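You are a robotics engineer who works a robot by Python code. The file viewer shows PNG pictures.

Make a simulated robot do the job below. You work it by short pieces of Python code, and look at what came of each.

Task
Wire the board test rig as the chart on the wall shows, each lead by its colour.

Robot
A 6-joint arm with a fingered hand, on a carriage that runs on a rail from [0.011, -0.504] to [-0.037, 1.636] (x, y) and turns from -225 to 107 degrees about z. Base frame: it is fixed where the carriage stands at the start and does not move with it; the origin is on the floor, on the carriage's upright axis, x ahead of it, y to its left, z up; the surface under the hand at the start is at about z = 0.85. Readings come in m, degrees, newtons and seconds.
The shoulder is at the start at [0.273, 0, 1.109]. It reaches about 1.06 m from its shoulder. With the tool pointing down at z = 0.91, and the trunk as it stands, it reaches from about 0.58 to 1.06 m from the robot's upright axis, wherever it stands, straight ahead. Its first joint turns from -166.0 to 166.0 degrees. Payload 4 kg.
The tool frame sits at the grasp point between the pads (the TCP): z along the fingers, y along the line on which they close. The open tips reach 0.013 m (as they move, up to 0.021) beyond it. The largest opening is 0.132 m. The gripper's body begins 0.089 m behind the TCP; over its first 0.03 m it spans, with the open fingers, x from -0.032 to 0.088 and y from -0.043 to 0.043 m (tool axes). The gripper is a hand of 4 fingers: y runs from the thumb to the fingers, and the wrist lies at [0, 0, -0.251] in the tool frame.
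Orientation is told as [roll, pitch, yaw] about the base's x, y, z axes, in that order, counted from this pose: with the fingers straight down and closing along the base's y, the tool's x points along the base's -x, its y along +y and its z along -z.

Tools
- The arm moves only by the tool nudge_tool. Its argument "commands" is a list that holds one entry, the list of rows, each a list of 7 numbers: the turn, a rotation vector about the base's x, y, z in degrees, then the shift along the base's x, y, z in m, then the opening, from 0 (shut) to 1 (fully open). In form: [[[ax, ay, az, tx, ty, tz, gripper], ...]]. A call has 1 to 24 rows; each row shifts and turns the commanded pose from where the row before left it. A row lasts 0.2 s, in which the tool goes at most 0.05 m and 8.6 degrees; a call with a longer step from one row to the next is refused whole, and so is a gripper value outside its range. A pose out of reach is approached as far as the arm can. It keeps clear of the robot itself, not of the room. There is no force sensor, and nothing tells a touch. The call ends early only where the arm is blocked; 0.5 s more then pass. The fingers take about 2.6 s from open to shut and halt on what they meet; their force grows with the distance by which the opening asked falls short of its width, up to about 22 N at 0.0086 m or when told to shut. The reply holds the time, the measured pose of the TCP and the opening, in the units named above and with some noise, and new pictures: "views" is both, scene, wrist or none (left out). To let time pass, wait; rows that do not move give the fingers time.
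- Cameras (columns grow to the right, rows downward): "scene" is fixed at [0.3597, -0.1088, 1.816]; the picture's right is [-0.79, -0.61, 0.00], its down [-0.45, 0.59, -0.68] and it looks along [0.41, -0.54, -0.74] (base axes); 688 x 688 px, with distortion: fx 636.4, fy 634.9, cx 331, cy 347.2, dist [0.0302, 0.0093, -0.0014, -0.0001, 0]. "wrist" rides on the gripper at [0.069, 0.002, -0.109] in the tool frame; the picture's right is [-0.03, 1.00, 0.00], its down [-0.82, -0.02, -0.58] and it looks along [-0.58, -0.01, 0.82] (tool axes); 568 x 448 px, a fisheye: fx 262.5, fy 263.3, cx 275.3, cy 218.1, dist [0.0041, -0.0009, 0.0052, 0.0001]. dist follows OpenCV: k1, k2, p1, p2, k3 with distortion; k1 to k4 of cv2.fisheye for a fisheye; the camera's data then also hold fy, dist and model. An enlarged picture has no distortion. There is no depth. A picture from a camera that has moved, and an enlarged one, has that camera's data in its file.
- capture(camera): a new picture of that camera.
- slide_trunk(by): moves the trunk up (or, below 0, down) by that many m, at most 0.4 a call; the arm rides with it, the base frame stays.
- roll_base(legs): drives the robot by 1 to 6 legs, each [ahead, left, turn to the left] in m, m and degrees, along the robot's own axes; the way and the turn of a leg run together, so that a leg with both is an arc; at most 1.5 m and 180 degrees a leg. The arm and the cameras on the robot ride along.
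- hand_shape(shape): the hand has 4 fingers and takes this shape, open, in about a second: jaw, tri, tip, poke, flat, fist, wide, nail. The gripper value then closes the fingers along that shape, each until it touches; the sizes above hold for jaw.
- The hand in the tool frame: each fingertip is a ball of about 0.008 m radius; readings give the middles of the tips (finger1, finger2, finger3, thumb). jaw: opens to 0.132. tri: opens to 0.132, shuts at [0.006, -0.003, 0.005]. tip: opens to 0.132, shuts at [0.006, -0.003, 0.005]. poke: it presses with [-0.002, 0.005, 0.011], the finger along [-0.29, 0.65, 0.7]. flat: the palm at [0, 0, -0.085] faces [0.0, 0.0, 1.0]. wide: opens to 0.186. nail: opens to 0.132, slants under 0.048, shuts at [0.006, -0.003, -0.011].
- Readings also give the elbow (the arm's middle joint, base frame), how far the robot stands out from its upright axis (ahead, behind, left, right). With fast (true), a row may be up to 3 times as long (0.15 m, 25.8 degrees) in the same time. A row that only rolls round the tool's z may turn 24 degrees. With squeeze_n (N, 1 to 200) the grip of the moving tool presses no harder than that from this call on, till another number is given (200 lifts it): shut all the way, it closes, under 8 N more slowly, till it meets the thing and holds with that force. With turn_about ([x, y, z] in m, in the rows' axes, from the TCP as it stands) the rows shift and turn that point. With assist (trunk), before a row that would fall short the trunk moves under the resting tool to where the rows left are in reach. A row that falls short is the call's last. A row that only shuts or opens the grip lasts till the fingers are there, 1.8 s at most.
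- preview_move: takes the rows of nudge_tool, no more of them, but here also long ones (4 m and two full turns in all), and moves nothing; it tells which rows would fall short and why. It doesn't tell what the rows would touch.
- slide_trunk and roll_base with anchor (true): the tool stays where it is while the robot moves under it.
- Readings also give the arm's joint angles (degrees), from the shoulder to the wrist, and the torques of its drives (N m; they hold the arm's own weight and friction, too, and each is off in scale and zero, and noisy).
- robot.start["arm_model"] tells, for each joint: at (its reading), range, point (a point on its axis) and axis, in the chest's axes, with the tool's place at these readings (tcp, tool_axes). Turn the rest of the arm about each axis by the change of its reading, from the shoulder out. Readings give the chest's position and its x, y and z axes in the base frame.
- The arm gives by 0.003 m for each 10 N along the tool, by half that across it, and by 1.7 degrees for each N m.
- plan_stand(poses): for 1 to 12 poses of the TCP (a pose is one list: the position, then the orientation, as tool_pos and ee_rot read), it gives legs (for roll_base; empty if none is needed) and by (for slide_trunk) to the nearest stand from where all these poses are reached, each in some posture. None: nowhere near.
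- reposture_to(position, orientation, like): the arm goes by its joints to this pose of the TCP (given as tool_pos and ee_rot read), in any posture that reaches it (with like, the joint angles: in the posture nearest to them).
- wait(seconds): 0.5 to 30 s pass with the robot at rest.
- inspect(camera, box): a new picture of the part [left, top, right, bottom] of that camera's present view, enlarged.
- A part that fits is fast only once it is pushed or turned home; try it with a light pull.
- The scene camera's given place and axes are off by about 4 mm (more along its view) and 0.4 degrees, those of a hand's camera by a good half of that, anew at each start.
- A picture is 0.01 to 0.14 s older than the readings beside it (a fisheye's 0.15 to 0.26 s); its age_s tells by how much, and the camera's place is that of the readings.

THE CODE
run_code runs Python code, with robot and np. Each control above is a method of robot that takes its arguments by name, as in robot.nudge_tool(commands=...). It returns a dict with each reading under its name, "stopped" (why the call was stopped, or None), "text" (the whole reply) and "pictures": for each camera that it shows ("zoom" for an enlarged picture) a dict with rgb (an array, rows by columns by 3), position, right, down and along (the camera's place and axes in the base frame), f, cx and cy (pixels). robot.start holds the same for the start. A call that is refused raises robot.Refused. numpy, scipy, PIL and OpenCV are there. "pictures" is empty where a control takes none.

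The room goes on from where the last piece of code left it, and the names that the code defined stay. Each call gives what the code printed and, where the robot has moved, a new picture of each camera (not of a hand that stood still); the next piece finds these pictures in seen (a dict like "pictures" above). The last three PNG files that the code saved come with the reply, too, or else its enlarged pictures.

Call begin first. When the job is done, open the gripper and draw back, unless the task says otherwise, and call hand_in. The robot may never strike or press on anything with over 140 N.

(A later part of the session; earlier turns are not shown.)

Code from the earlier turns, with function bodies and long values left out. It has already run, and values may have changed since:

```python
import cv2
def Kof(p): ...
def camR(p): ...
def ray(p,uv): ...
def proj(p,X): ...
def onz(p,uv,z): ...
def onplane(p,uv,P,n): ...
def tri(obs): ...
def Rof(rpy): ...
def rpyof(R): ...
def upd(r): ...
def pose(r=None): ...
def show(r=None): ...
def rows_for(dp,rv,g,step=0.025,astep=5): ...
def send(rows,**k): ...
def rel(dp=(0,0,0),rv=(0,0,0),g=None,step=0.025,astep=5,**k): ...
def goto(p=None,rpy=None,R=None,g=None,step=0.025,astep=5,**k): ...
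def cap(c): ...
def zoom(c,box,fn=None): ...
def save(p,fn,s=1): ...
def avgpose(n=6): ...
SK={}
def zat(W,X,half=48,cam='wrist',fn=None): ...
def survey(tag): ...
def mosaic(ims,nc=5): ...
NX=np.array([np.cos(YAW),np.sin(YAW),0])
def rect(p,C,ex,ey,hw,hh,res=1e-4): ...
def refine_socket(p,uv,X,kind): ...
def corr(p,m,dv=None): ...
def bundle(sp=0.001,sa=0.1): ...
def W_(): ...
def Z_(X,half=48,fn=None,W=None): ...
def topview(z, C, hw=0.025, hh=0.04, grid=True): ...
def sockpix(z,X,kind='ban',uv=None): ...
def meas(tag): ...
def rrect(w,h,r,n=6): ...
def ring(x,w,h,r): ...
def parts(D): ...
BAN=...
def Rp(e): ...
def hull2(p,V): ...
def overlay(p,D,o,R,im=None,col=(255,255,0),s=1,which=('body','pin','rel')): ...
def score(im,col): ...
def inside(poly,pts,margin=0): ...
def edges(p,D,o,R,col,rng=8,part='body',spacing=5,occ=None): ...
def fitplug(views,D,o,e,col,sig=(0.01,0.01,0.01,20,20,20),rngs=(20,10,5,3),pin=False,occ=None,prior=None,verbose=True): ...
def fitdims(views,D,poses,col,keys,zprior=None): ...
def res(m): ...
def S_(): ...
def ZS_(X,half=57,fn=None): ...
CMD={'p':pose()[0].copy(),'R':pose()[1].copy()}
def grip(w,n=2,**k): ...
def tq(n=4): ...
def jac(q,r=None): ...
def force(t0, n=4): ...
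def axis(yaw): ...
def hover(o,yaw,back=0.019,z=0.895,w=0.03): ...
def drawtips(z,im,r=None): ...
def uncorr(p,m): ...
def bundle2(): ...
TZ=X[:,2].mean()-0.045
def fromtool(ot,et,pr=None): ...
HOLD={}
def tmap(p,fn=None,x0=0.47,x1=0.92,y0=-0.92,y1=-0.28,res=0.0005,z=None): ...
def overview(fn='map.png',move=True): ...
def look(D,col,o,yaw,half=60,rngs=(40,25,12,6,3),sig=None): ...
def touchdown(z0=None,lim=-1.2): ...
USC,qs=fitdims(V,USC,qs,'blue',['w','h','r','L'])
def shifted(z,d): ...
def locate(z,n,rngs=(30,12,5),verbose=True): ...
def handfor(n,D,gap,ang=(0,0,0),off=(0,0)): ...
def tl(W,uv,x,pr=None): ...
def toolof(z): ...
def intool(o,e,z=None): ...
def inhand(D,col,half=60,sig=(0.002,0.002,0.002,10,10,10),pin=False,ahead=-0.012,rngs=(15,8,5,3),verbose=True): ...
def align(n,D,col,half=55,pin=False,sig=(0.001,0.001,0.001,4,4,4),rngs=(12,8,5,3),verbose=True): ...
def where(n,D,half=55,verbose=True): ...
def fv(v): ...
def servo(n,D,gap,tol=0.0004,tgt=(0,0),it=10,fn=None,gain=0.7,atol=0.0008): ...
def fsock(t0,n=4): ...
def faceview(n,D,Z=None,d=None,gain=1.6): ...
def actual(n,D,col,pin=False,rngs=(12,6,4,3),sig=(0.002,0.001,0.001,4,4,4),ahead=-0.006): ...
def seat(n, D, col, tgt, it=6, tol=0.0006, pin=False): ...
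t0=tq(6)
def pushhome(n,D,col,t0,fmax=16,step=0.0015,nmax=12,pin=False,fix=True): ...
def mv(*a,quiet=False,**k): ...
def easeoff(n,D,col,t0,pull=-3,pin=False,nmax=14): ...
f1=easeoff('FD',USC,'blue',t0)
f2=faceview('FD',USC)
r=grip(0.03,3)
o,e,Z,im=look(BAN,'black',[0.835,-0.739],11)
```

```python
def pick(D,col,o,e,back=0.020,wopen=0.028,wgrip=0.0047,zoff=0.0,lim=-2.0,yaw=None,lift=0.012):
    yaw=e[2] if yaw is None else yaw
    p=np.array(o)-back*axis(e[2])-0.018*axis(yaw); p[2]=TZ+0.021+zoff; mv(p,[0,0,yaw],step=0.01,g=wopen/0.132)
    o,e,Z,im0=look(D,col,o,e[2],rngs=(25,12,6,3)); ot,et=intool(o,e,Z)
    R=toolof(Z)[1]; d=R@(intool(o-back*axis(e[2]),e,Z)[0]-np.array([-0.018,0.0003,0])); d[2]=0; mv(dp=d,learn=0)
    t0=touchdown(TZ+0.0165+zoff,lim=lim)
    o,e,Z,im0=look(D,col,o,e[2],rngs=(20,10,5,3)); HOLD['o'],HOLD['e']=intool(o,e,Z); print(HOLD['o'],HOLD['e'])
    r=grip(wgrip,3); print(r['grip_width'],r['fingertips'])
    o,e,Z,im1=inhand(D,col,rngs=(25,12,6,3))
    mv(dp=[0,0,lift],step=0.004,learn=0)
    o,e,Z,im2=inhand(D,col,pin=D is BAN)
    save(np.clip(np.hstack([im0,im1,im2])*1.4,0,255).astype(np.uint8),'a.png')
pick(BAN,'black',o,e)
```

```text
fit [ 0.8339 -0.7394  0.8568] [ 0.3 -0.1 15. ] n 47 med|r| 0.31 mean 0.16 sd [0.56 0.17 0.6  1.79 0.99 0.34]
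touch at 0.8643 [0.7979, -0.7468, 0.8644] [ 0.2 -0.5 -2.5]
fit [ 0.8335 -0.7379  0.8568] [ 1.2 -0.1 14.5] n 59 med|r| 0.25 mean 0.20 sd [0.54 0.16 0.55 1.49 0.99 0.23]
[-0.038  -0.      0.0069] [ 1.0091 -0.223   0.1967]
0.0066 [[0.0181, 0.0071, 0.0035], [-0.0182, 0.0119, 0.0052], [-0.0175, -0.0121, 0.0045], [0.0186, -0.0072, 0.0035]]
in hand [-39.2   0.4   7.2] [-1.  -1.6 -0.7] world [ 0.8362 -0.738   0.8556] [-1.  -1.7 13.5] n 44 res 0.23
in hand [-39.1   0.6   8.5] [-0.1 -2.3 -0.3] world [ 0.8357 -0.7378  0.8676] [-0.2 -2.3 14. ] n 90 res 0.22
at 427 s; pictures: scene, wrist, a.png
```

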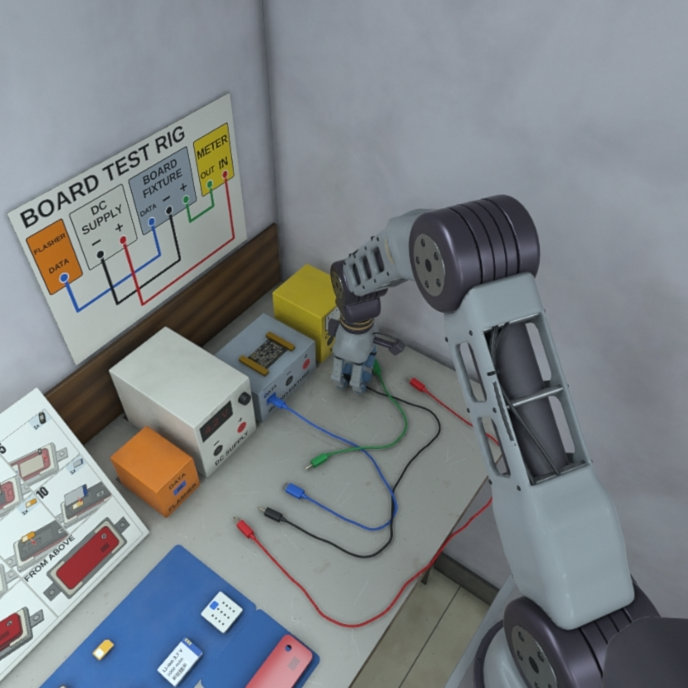

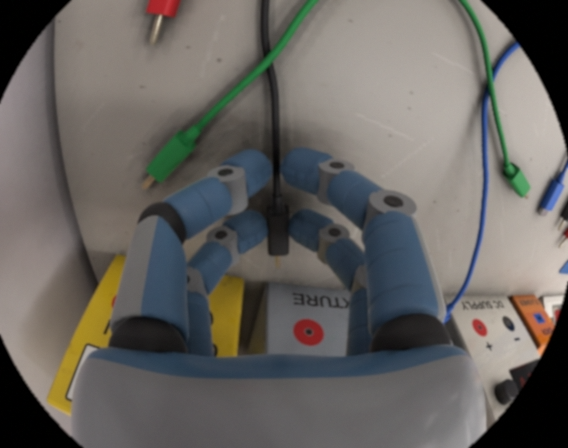

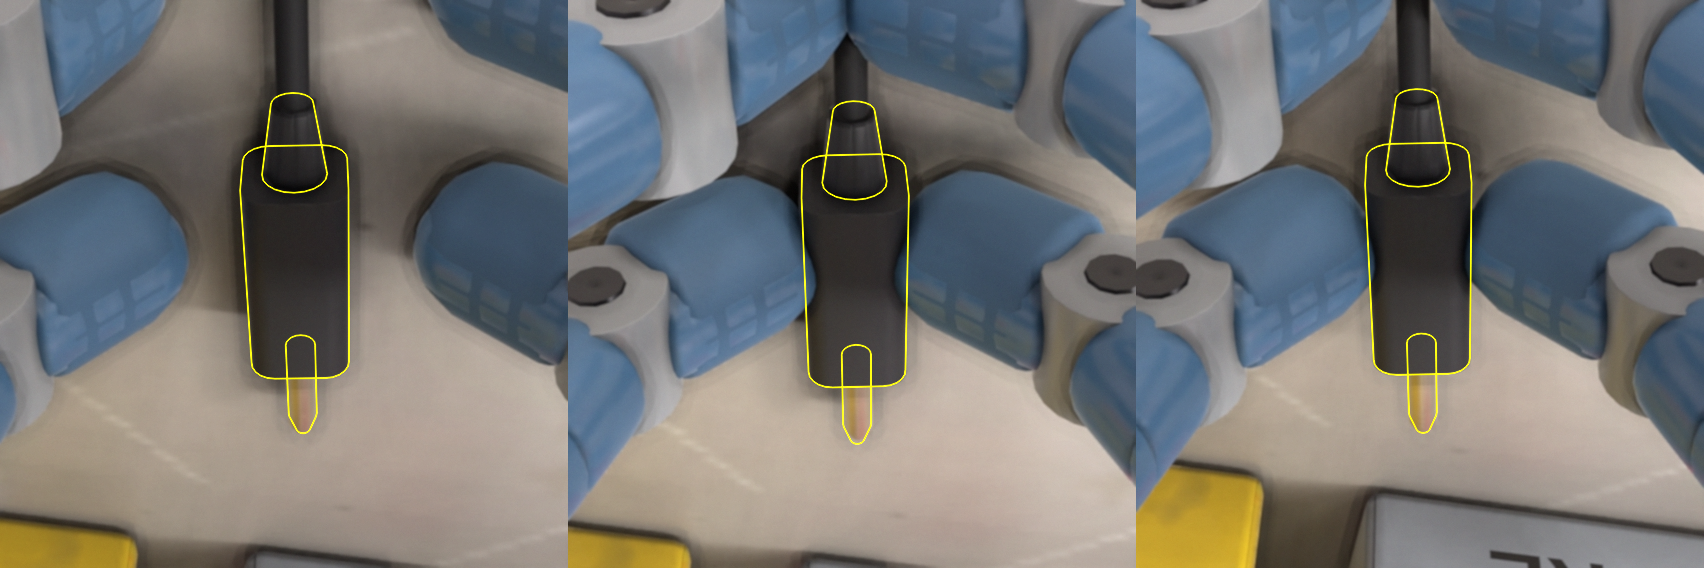

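```python
def approach(n,D,col,ang=(0,-2,0),gap=0.016,pin=True):
    p,R=handfor(n,D,gap,ang=ang); mv(p,R=R,step=0.008,astep=3)
    off,a,im1=align(n,D,col,pin=pin); off,a,im1=align(n,D,col,pin=pin)
    if abs(a[1]-ang[1])>1.0 or abs(a[2]-ang[2])>0.8 or (D is not BAN and abs(a[0]-ang[0])>1):
        p,R=handfor(n,D,gap,ang=ang); mv(p,R=R,step=0.008,astep=3); off,a,im1=align(n,D,col,pin=pin)
    return im1
mv([CMD['p'][0],CMD['p'][1]+0.02,0.90],step=0.008); inhand(BAN,'black',pin=True)
im1=approach('FM',BAN,'black',gap=0.02); show()
off,ang,im2=servo('FM',BAN,0.003,tol=0.0005)
save(np.clip(np.hstack([im1,im2,HOLD['Z']['rgb']])*1.4,0,255).astype(np.uint8),'a.png')
```

```text
in hand [-38.7   0.5   7.1] [ 1.3 -5.2  0.1] world [ 0.8338 -0.7173  0.8922] [ 1.3 -5.2 14.4] n 100 res 0.20
  face fix mm [0.07 0.47 1.08] n 573 res 0.13 sd [0.04 0.01 0.04]
  in hand [-38.5   0.7   6.9] [-0.6 -3.8  0.5] n 100 | tip (along,left,up) mm [-20.83   0.49  -1.63] ang [-2.1 -0.4  0.2]
  face fix mm [0.08 0.47 1.09] n 573 res 0.12 sd [0.04 0.01 0.04]
  in hand [-38.5   0.7   6.9] [-0.8 -3.7  0.5] n 105 | tip (along,left,up) mm [-20.85   0.46  -1.61] ang [-2.3 -0.3  0.2]
  face fix mm [ 0.67  0.04 -1.09] n 571 res 0.09 sd [0.04 0.01 0.04]
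  in hand [-38.5   0.5   6.8] [-0.2 -3.7  0.4] n 99 | tip (along,left,up) mm [-20.35  -0.44  -1.87] ang [ 0.6 -2.  -0. ]
t 432.9 p [0.8061, -0.6555, 0.9017] rpy [0.7, 1.7, 1.0] w 0.0048 q [22.6, 39.0, 0.0, 100.6, 0.0, 42.2, -112.9]
  tip (along,left,up) mm [-20.3   -0.47  -1.98] ang [ 0.6 -2.  -0. ] face pts 571 fix [ 0.7  0.  -1.2]
  tip (along,left,up) mm [-3.35 -0.31 -0.87] ang [ 0.5 -2.   0. ] face pts 375 fix [-1.  -0.3  0.6]
  tip (along,left,up) mm [-2.5   0.27  0.08] ang [ 0.5 -2.   0.1] face pts 316 fix [ 0.7  0.1 -0.1]
at 436 s; pictures: scene, wrist, a.png
```

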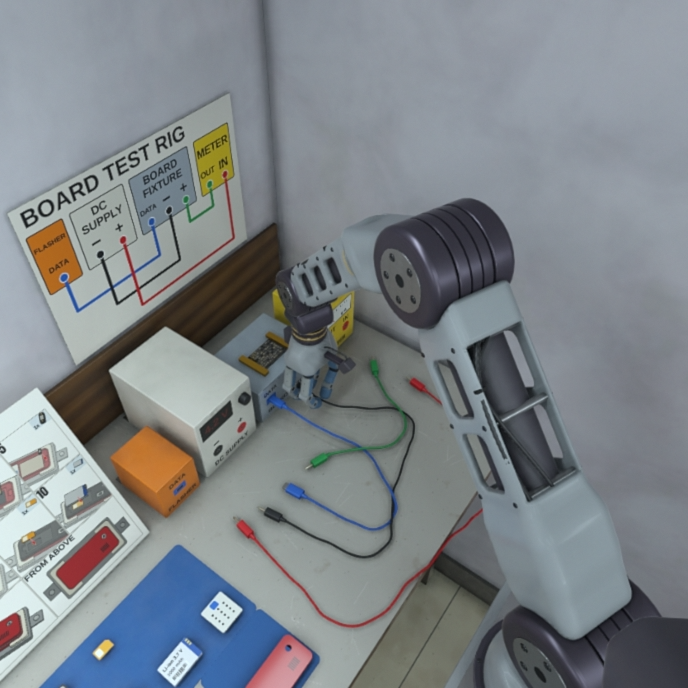

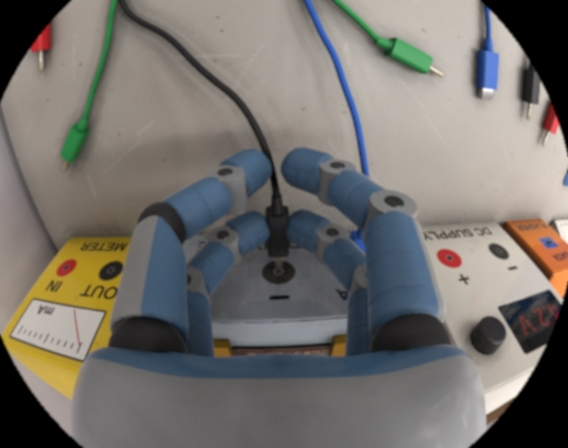

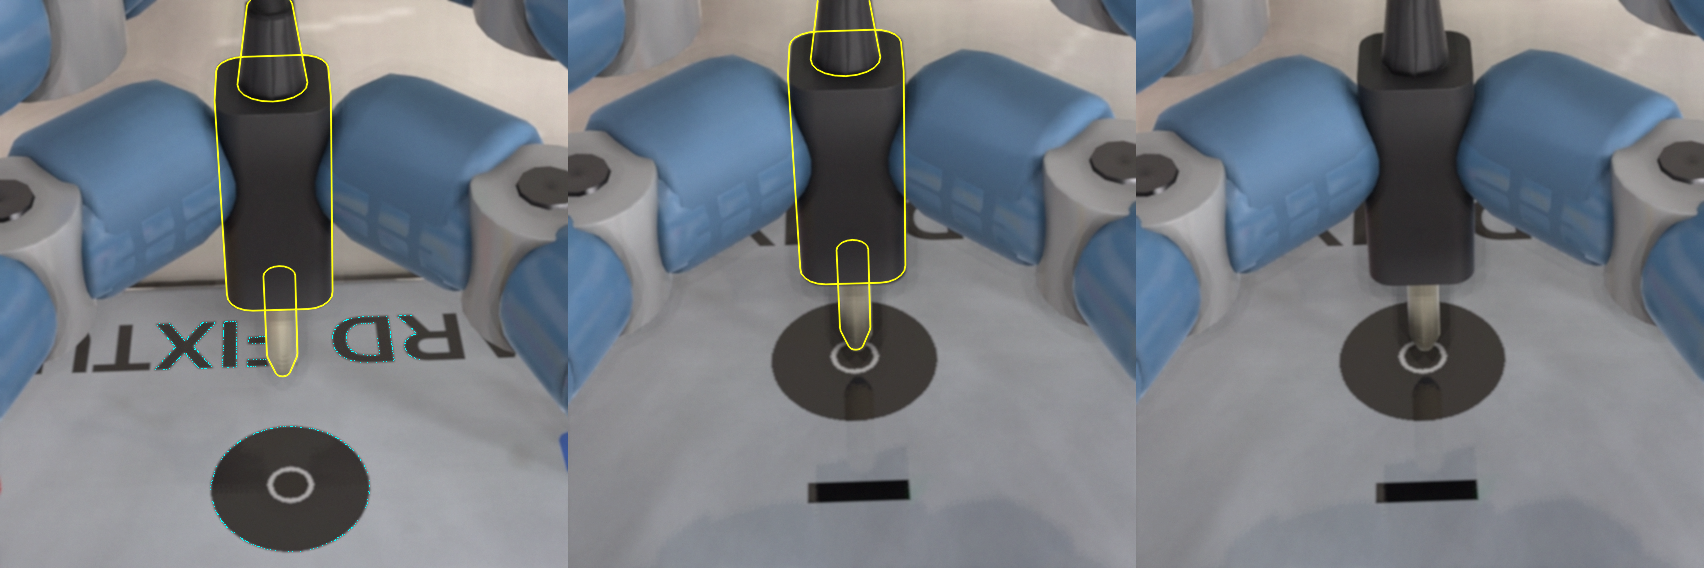

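```python
def insert(n,D,t0,fmax=14,nmax=22,until=None,step=0.0014):
    ims=[]; off,ang,im=where(n,D,verbose=False); F=np.zeros(3)
    for i in range(nmax):
        c=np.array([step,0,0])
        if off[0]<0.001: c[1:]=-0.5*off[1:]*(abs(off[1:])>0.0003)
        else: c[1:]=-np.clip(F[1:]*0.0003,-0.0006,0.0006)*(abs(F[1:])>1.3)
        mv(dp=fv(c),learn=0,quiet=True); F=fsock(t0,2); print('F',F.round(1),end=''); off,ang,im=where(n,D); ims.append(faceview(n,D))
        if F[0]>fmax or (F[0]>6 and off[0]<0.0015) or off[0]>(until or D['pl']+0.004): break
    k=np.unique(np.linspace(0,len(ims)-1,6).round().astype(int)); save(mosaic([ims[j] for j in k],3),'a.png')
    save(np.clip(im*1.4,0,255).astype(np.uint8),'b.png')
t0=tq(8); insert('FM',BAN,t0)
```

```text
F [-0.1  0.2  0.3]  tip (along,left,up) mm [-1.93 -0.59 -0.99] ang [ 0.7 -2.   0. ] face pts 322 fix [ 1.4 -0.  -0.4]
F [-0.1  0.   0.2]  tip (along,left,up) mm [-0.46  0.59  0.08] ang [ 0.5 -2.1  0.1] face pts 278 fix [-0.6 -0.5  0.1]
F [ 0.1 -0.1  0.1]  tip (along,left,up) mm [ 1.    0.35 -1.01] ang [ 0.5 -2.   0.1] face pts 268 fix [-0.  0.  0.]
F [-0.1  0.1  0.5]  tip (along,left,up) mm [ 3.23 -0.11 -0.6 ] ang [ 0.5 -2.   0.1] face pts 209 fix [-0.2 -1.6 -0.8]
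F [ 0.7 -0.1  0.6]  tip (along,left,up) mm [ 4.51 -0.27 -0.7 ] ang [ 0.8 -2.  -0. ] face pts 201 fix [ 1.3 -0.4 -0.4]
F [ 2.2 -0.3  0.6]  tip (along,left,up) mm [ 5.41 -0.41  0.22] ang [ 0.5 -2.1  0.1] face pts 198 fix [-0.4 -0.2 -1.8]
F [3.1 0.4 0.7]  tip (along,left,up) mm [ 6.34 -0.09 -0.4 ] ang [ 0.4 -1.9 -0.1] face pts 197 fix [ 0.2 -1.  -0.6]
F [ 2.9 -0.3  0.7]  tip (along,left,up) mm [ 8.3  -0.29 -0.72] ang [ 0.7 -1.9  0. ] face pts 197 fix [ 0.4 -0.1  0.1]
F [2.9 0.5 0.8]  tip (along,left,up) mm [ 9.53  0.09 -0.75] ang [ 0.6 -1.9  0. ] face pts 195 fix [-0.1  0.3 -1.2]
F [3.5 0.2 0.7]  tip (along,left,up) mm [10.7   0.05 -0.56] ang [ 0.6 -1.9  0. ] face pts 197 fix [-0.3  0.3 -1. ]
F [5.2 1.  1. ]  tip (along,left,up) mm [11.48  0.3  -0.79] ang [ 0.5 -1.8 -0.1] face pts 196 fix [ 0.5 -0.3 -0.2]
F [7.1 0.1 1.1]  tip (along,left,up) mm [12.19  0.02 -0.09] ang [ 0.6 -1.8  0.1] face pts 197 fix [ 0.4  0.4 -0.4]
F [10.1 -0.3  0.9]  tip (along,left,up) mm [13.43 -0.33 -0.46] ang [ 0.6 -1.6 -0. ] face pts 194 fix [0.1 0.8 0.4]
F [11.7 -0.8  1. ]  tip (along,left,up) mm [14.01 -0.49 -0.65] ang [ 0.7 -1.7  0.1] face pts 190 fix [ 0.4  0.3 -0.5]
F [ 9.  -0.3  1. ]  tip (along,left,up) mm [16.3  -0.25 -0.68] ang [ 0.6 -1.7  0. ] face pts 180 fix [ 0.8 -0.6  0.2]
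F [ 9.  -0.7  1.8]  tip (along,left,up) mm [17.87 -0.35 -0.57] ang [ 0.6 -1.6  0. ] face pts 149 fix [-0.1 -1.   0.2]
F [11.8 -0.9  1.2]  tip (along,left,up) mm [18.28 -0.34 -1.26] ang [ 0.7 -1.5  0. ] face pts 149 fix [-0.  -1.   0.2]
F [14.9  0.2 -0.3]  tip (along,left,up) mm [18.44 -0.18 -1.37] ang [ 0.6 -1.5  0. ] face pts 150 fix [ 0.6 -0.5  0.2]
at 468 s; pictures: scene, wrist, a.png, b.png
```

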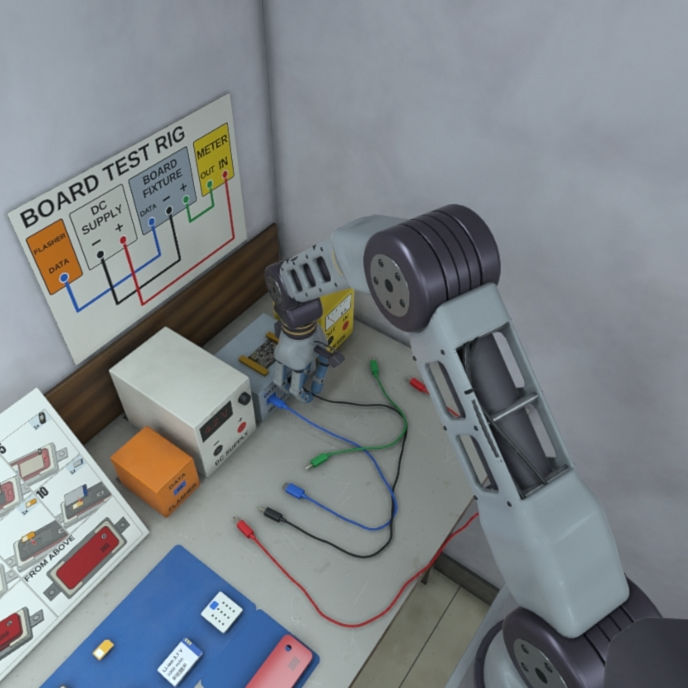

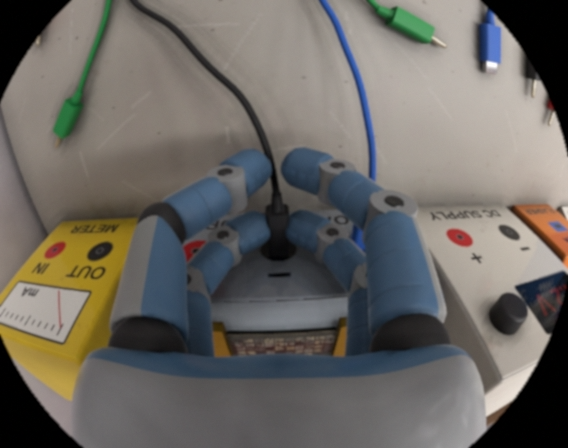

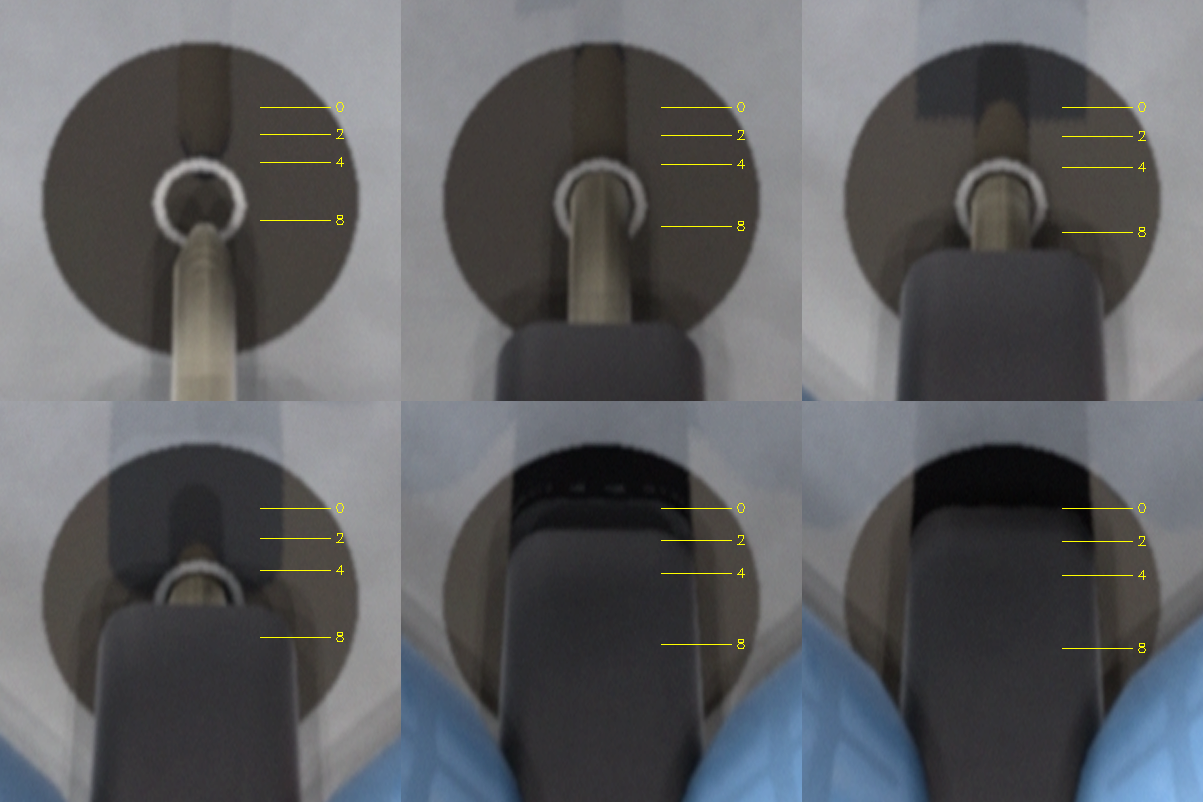

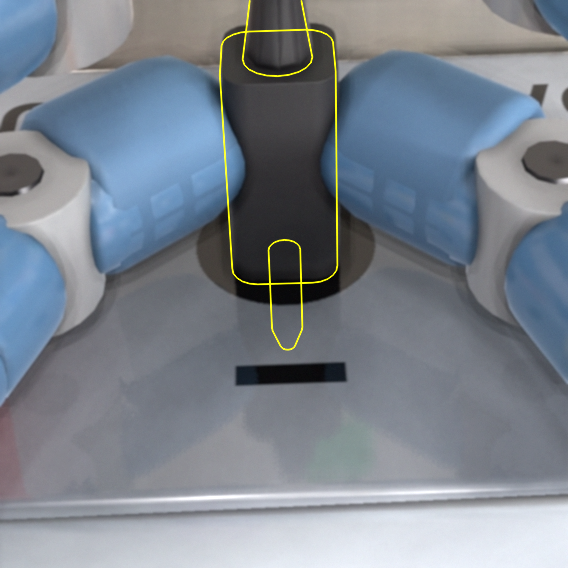

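```python
def finish(n,D,t0,pull=-2.0,wopen=0.023,back=0.010):
    F=fsock(t0,3)
    for i in range(16):
        if F[0]<pull: break
        st=0.002 if F[0]>6 else 0.0008
        c=np.array([-st,0,0]); c[1:]=-np.clip(F[1:]*0.0003,-0.0006,0.0006)*(abs(F[1:])>1.3)
        mv(dp=fv(c),learn=0,quiet=True); F=fsock(t0,2); print(F[0].round(1),end=' ')
    print(); where(n,D); f1=faceview(n,D)
    mv(dp=fv([min(0.002,-F[0]*0.0004),0,0]),learn=0,quiet=True); print('rest',fsock(t0,2).round(1))
    grip(wopen); where(n,D); f2=faceview(n,D)
    mv(dp=fv([-back,0,0.0]),learn=0,step=0.006,quiet=True); mv(dp=fv([-0.012,0,0.04]),step=0.012)
    save(np.hstack([f1,f2]),'a.png')
finish('FM',BAN,t0)
overview(); ZS_(SK['FM']-0.01*NX,fn='b.png');
```

```text
12.3 6.2 -2.4 
  tip (along,left,up) mm [17.03 -0.1  -0.68] ang [ 0.5 -1.9 -0.1] face pts 174 fix [ 0.2 -0.8  0.1]
rest [-0.8  0.4  1.3]
  tip (along,left,up) mm [16.86 -0.05 -2.21] ang [ 0.5 -1.9  0. ] face pts 172 fix [-0.7 -0.1 -0.9]
at 483 s; pictures: scene, wrist, a.png, map.png, b.png
```

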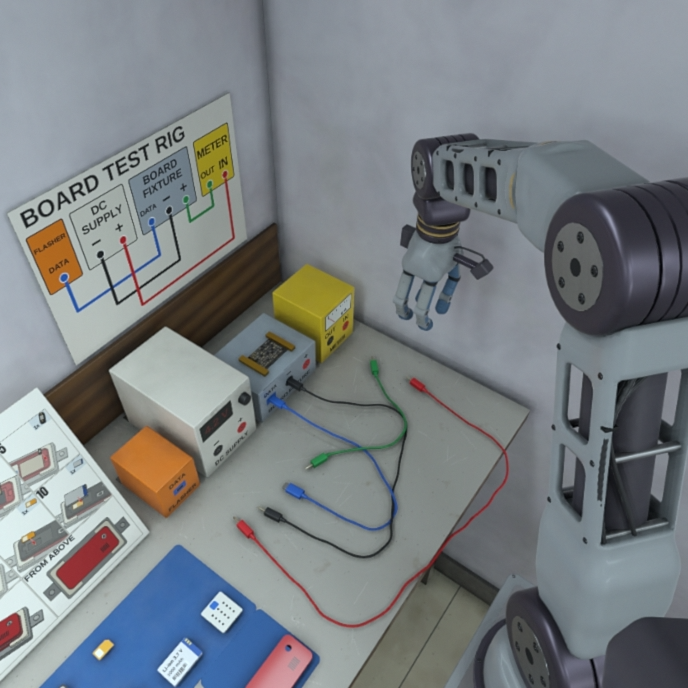

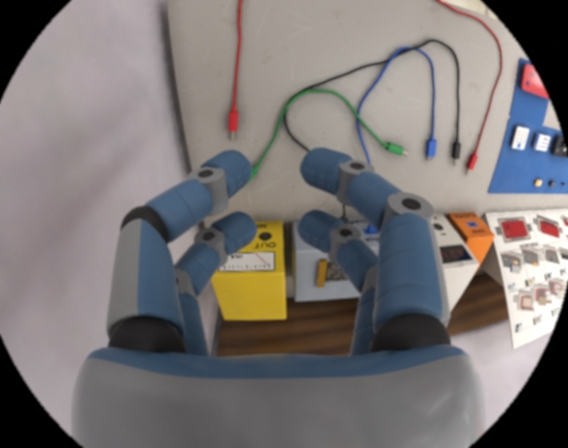

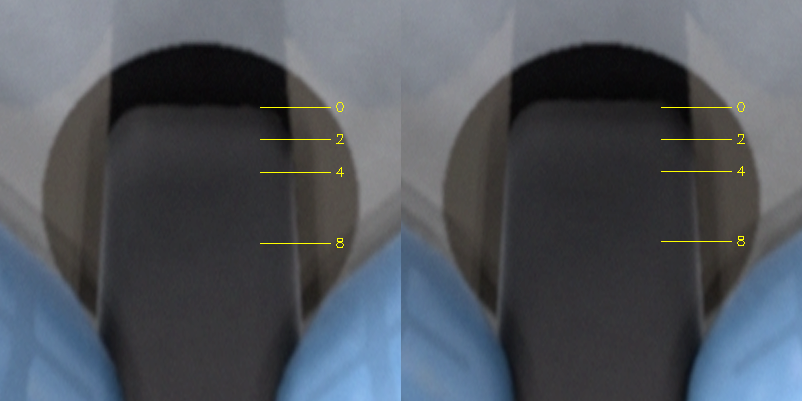

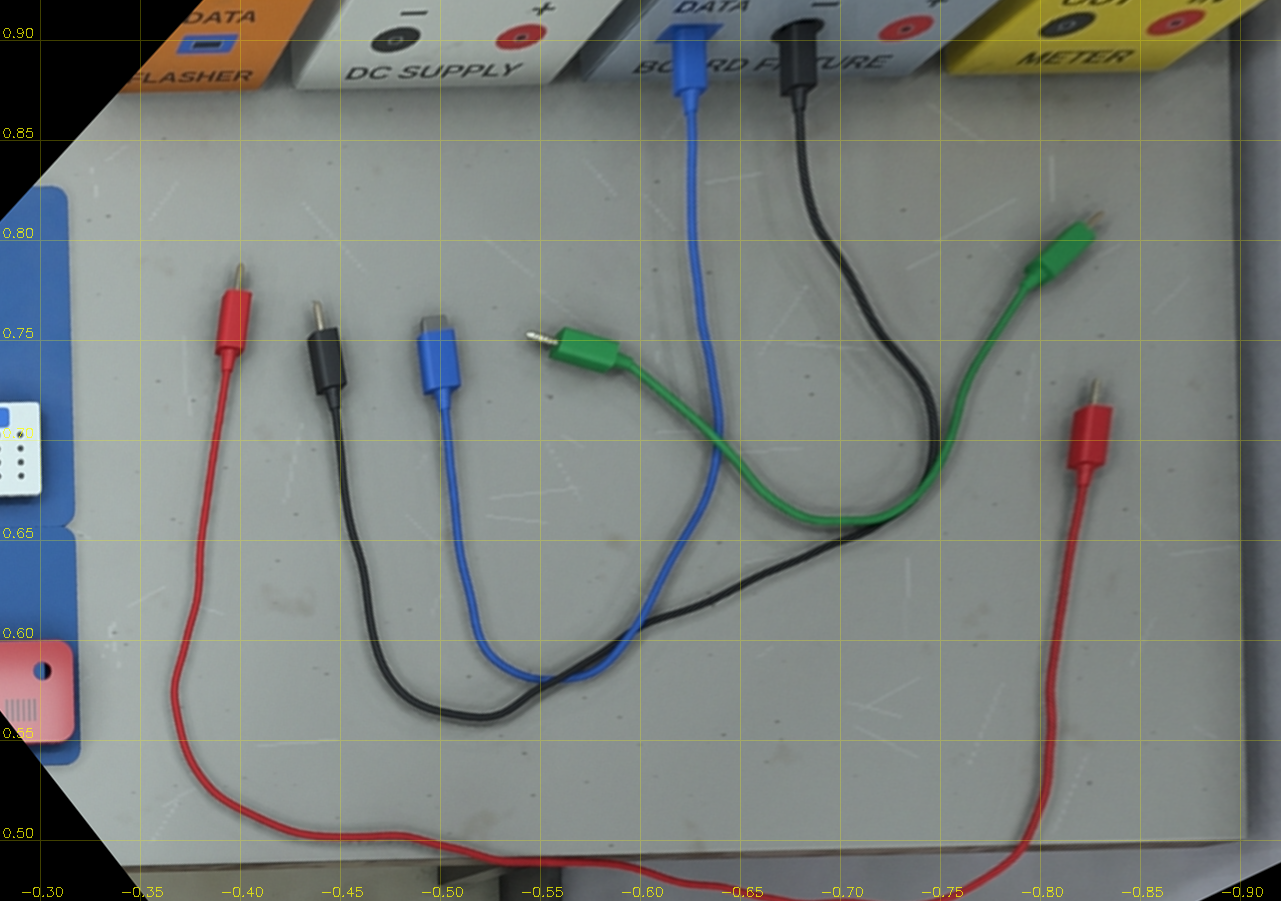

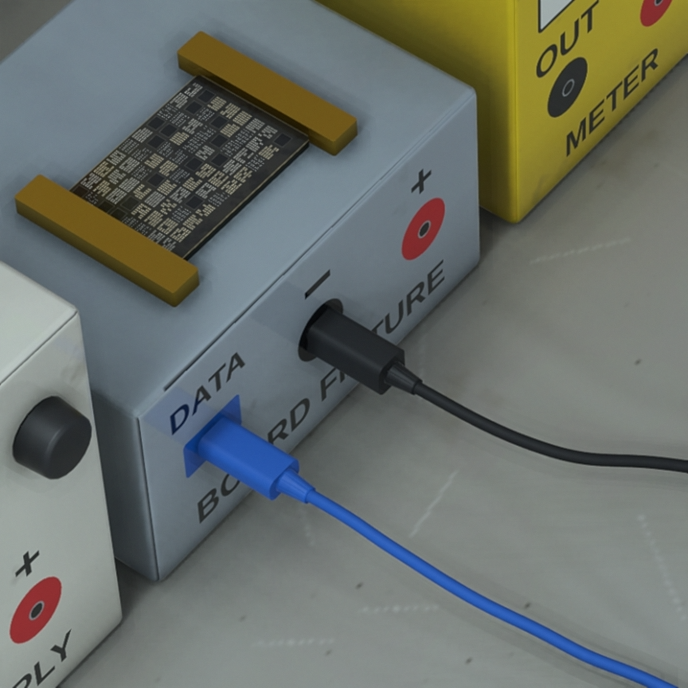

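```python
mv([0.735,-0.60,0.98],[0,0,58],g=0.026/0.132,step=0.03,astep=7)
mv([0.734,-0.590,0.895],[0,0,61]); show()
o,e,Z,im=look(BAN,'green',[0.748,-0.557],75); save(im,'a.png')
W=W_(); Zw=Z_([0.735,-0.60,TZ+0.005],half=120,W=W); im=Zw['rgb'].copy()
for back,c in [(0.020,(255,0,255)),(0.013,(0,255,255))]:
    pc=o-back*axis(e[2])
    for a in (0,-0.036):
        for l in (-0.021,0.021):
            P=pc+a*axis(62)+l*axis(152); P[2]=TZ+0.008; u=proj(Zw,P); cv2.circle(im,tuple(np.round(u).astype(int)),int(0.008*Zw['f']/((P-Zw['position'])@Zw['along'])),c,1)
save(im,'b.png',1.5)
```

```text
t 488.1 p [0.7347, -0.5909, 0.895] rpy [0.3, 0.1, 60.8] w 0.0252 q [18.5, 31.1, 0.0, 118.9, -0.2, 30.2, -168.4]
fit [ 0.7469 -0.5564  0.8576] [-0.4 -0.2 73.8] n 97 med|r| 0.12 mean -0.01 sd [0.14 0.3  0.41 0.64 0.94 0.22]
at 488 s; pictures: scene, wrist, a.png, b.png
```

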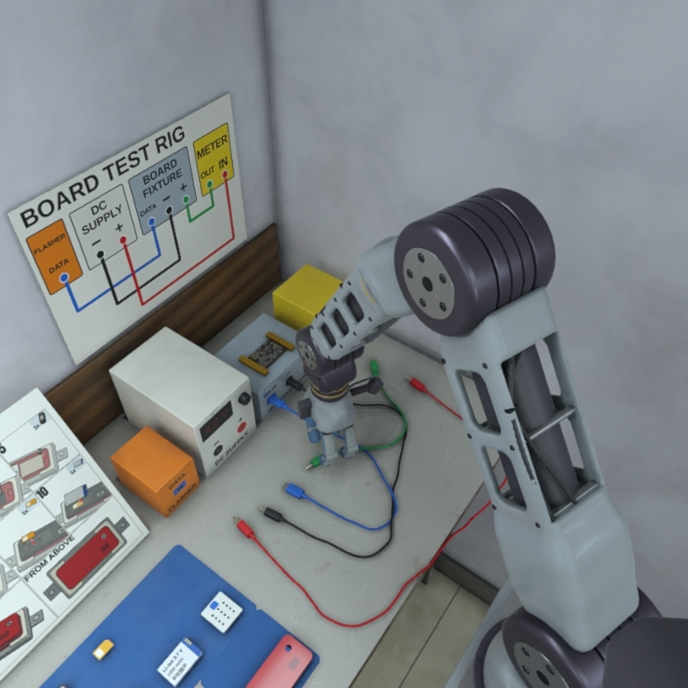

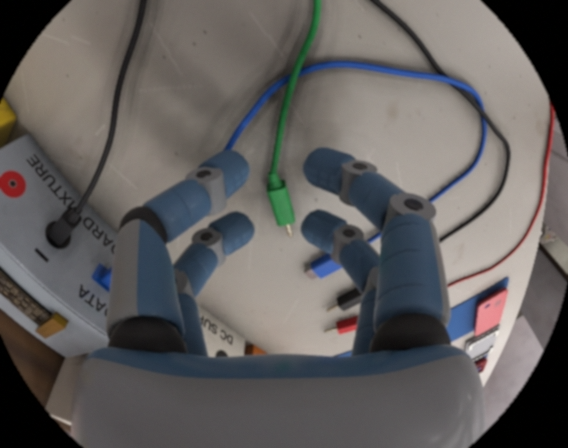

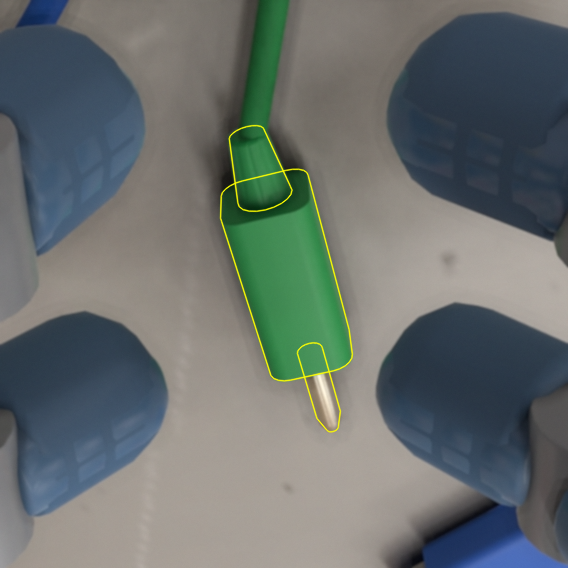

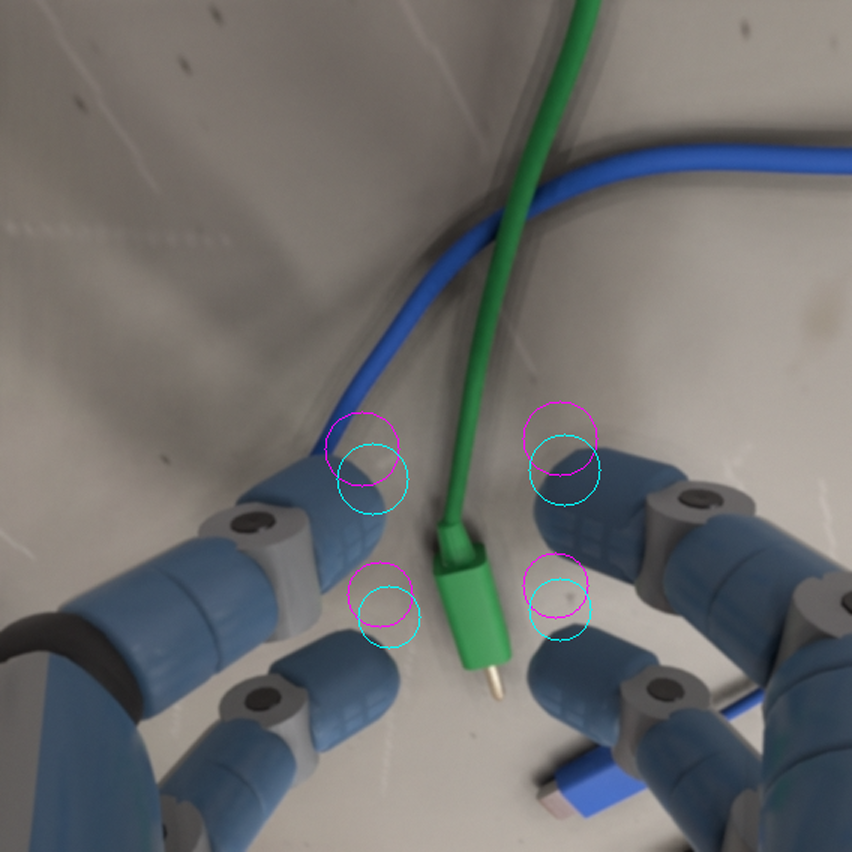

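```python
pick(BAN,'green',o,e,back=0.018,wopen=0.024,yaw=62,lift=0.02); show()
```

```text
fit [ 0.7476 -0.5558  0.8569] [-0.5 -0.2 73.7] n 105 med|r| 0.15 mean 0.03 sd [0.14 0.3  0.33 0.63 0.88 0.21]
touch at 0.8632 [0.7344, -0.5877, 0.8648] [-0.6  0.1 -2. ]
fit [ 0.7481 -0.557   0.8572] [-0.1 -0.2 73.7] n 108 med|r| 0.15 mean -0.00 sd [0.14 0.3  0.31 0.62 0.85 0.21]
[-0.0347  0.0034  0.0067] [-0.2534  0.0344 11.7475]
0.0048 [[0.0177, 0.0069, 0.0037], [-0.0177, 0.0122, 0.0057], [-0.0171, -0.0126, 0.0041], [0.0192, -0.008, 0.0045]]
in hand [-34.8   2.    6.3] [-1.5  0.9  5.5] world [ 0.7494 -0.5576  0.8576] [-1.2  0.7 67.5] n 90 res 0.28
in hand [-35.3   1.6   8.6] [-0.7  1.2  3.6] world [ 0.7494 -0.5562  0.8735] [-0.5  1.  65.7] n 121 res 0.18
t 503.5 p [0.7336, -0.589, 0.8822] rpy [0.3, 0.0, 62.0] w 0.0032 q [18.4, 32.3, 0.0, 119.5, 0.3, 28.5, -170.0]
at 504 s; pictures: scene, wrist, a.png
```

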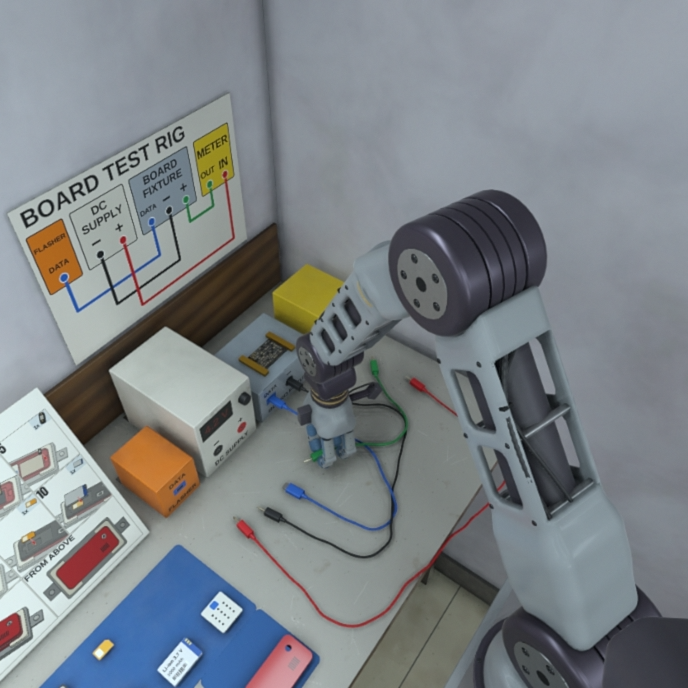

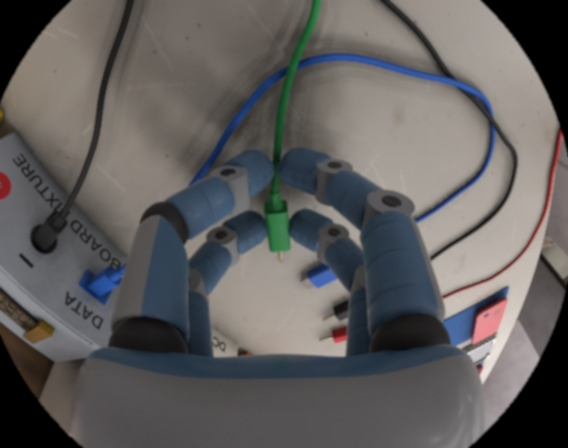

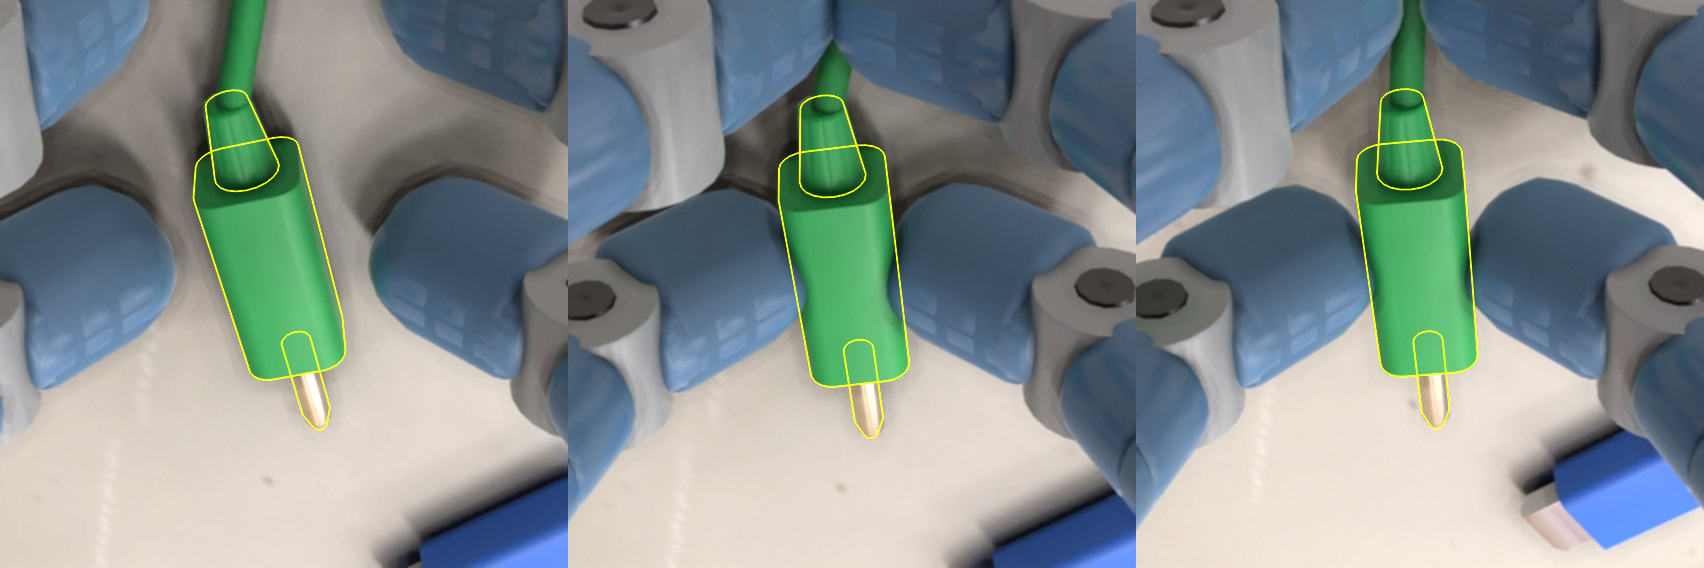

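```python
mv(dp=[0,0,0.045],step=0.01)
mv([0.77,-0.65,0.93],[0,0,30],step=0.01); inhand(BAN,'green',pin=True)
mv([0.805,-0.707,0.925],[0,0,0],step=0.01); inhand(BAN,'green',pin=True)
im1=approach('FP',BAN,'green',gap=0.02,ang=(0,-1,0)); show()
off,ang,im2=servo('FP',BAN,0.003,tol=0.0005)
save(np.clip(np.hstack([im1,im2,HOLD['Z']['rgb']])*1.3,0,255).astype(np.uint8),'a.png')
```

```text
in hand [-35.5   1.5   6.8] [ 0.  -3.4  3.7] world [ 0.7988 -0.6319  0.923 ] [-0.3 -3.5 33.6] n 116 res 0.21
in hand [-35.5   1.5   6.5] [-0.2 -3.3  3.4] world [ 0.8396 -0.7038  0.9173] [-0.  -3.2  3.6] n 113 res 0.26
  face fix mm [ 0.44 -0.02 -0.88] n 551 res 0.08 sd [0.04 0.01 0.04]
  in hand [-35.4   1.4   6.7] [-0.2 -2.9  3.3] n 121 | tip (along,left,up) mm [-20.3    0.8   -1.84] ang [-0.  -0.8 -0.1]
  face fix mm [ 0.44 -0.02 -0.89] n 552 res 0.07 sd [0.04 0.01 0.04]
  in hand [-35.4   1.5   6.7] [-0.3 -3.   3.3] n 120 | tip (along,left,up) mm [-20.32   0.81  -1.78] ang [-0.1 -0.8 -0.1]
t 512.5 p [0.8111, -0.7041, 0.9026] rpy [0.0, 2.2, -2.2] w 0.005 q [26.6, 41.4, 0.0, 95.5, -1.2, 45.1, -112.9]
  tip (along,left,up) mm [-20.38   0.86  -1.63] ang [-0.1 -0.8 -0.1] face pts 557 fix [ 0.4  0.  -0.7]
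  tip (along,left,up) mm [-3.47  0.64  0.35] ang [-0.1 -0.9 -0.1] face pts 268 fix [ 0.3 -1.7 -0.2]
  tip (along,left,up) mm [-2.82 -0.17 -0.76] ang [-0.1 -0.8 -0.2] face pts 270 fix [ 1.3  0.  -1.1]
  tip (along,left,up) mm [-2.81 -0.16 -0.76] ang [-0.1 -0.8 -0.2] face pts 267 fix [ 1.3 -0.1 -1.1]
  tip (along,left,up) mm [-2.88 -0.16  0.31] ang [-0.1 -0.8 -0.1] face pts 265 fix [-0.6 -0.5 -1. ]
at 518 s; pictures: scene, wrist, a.png
```

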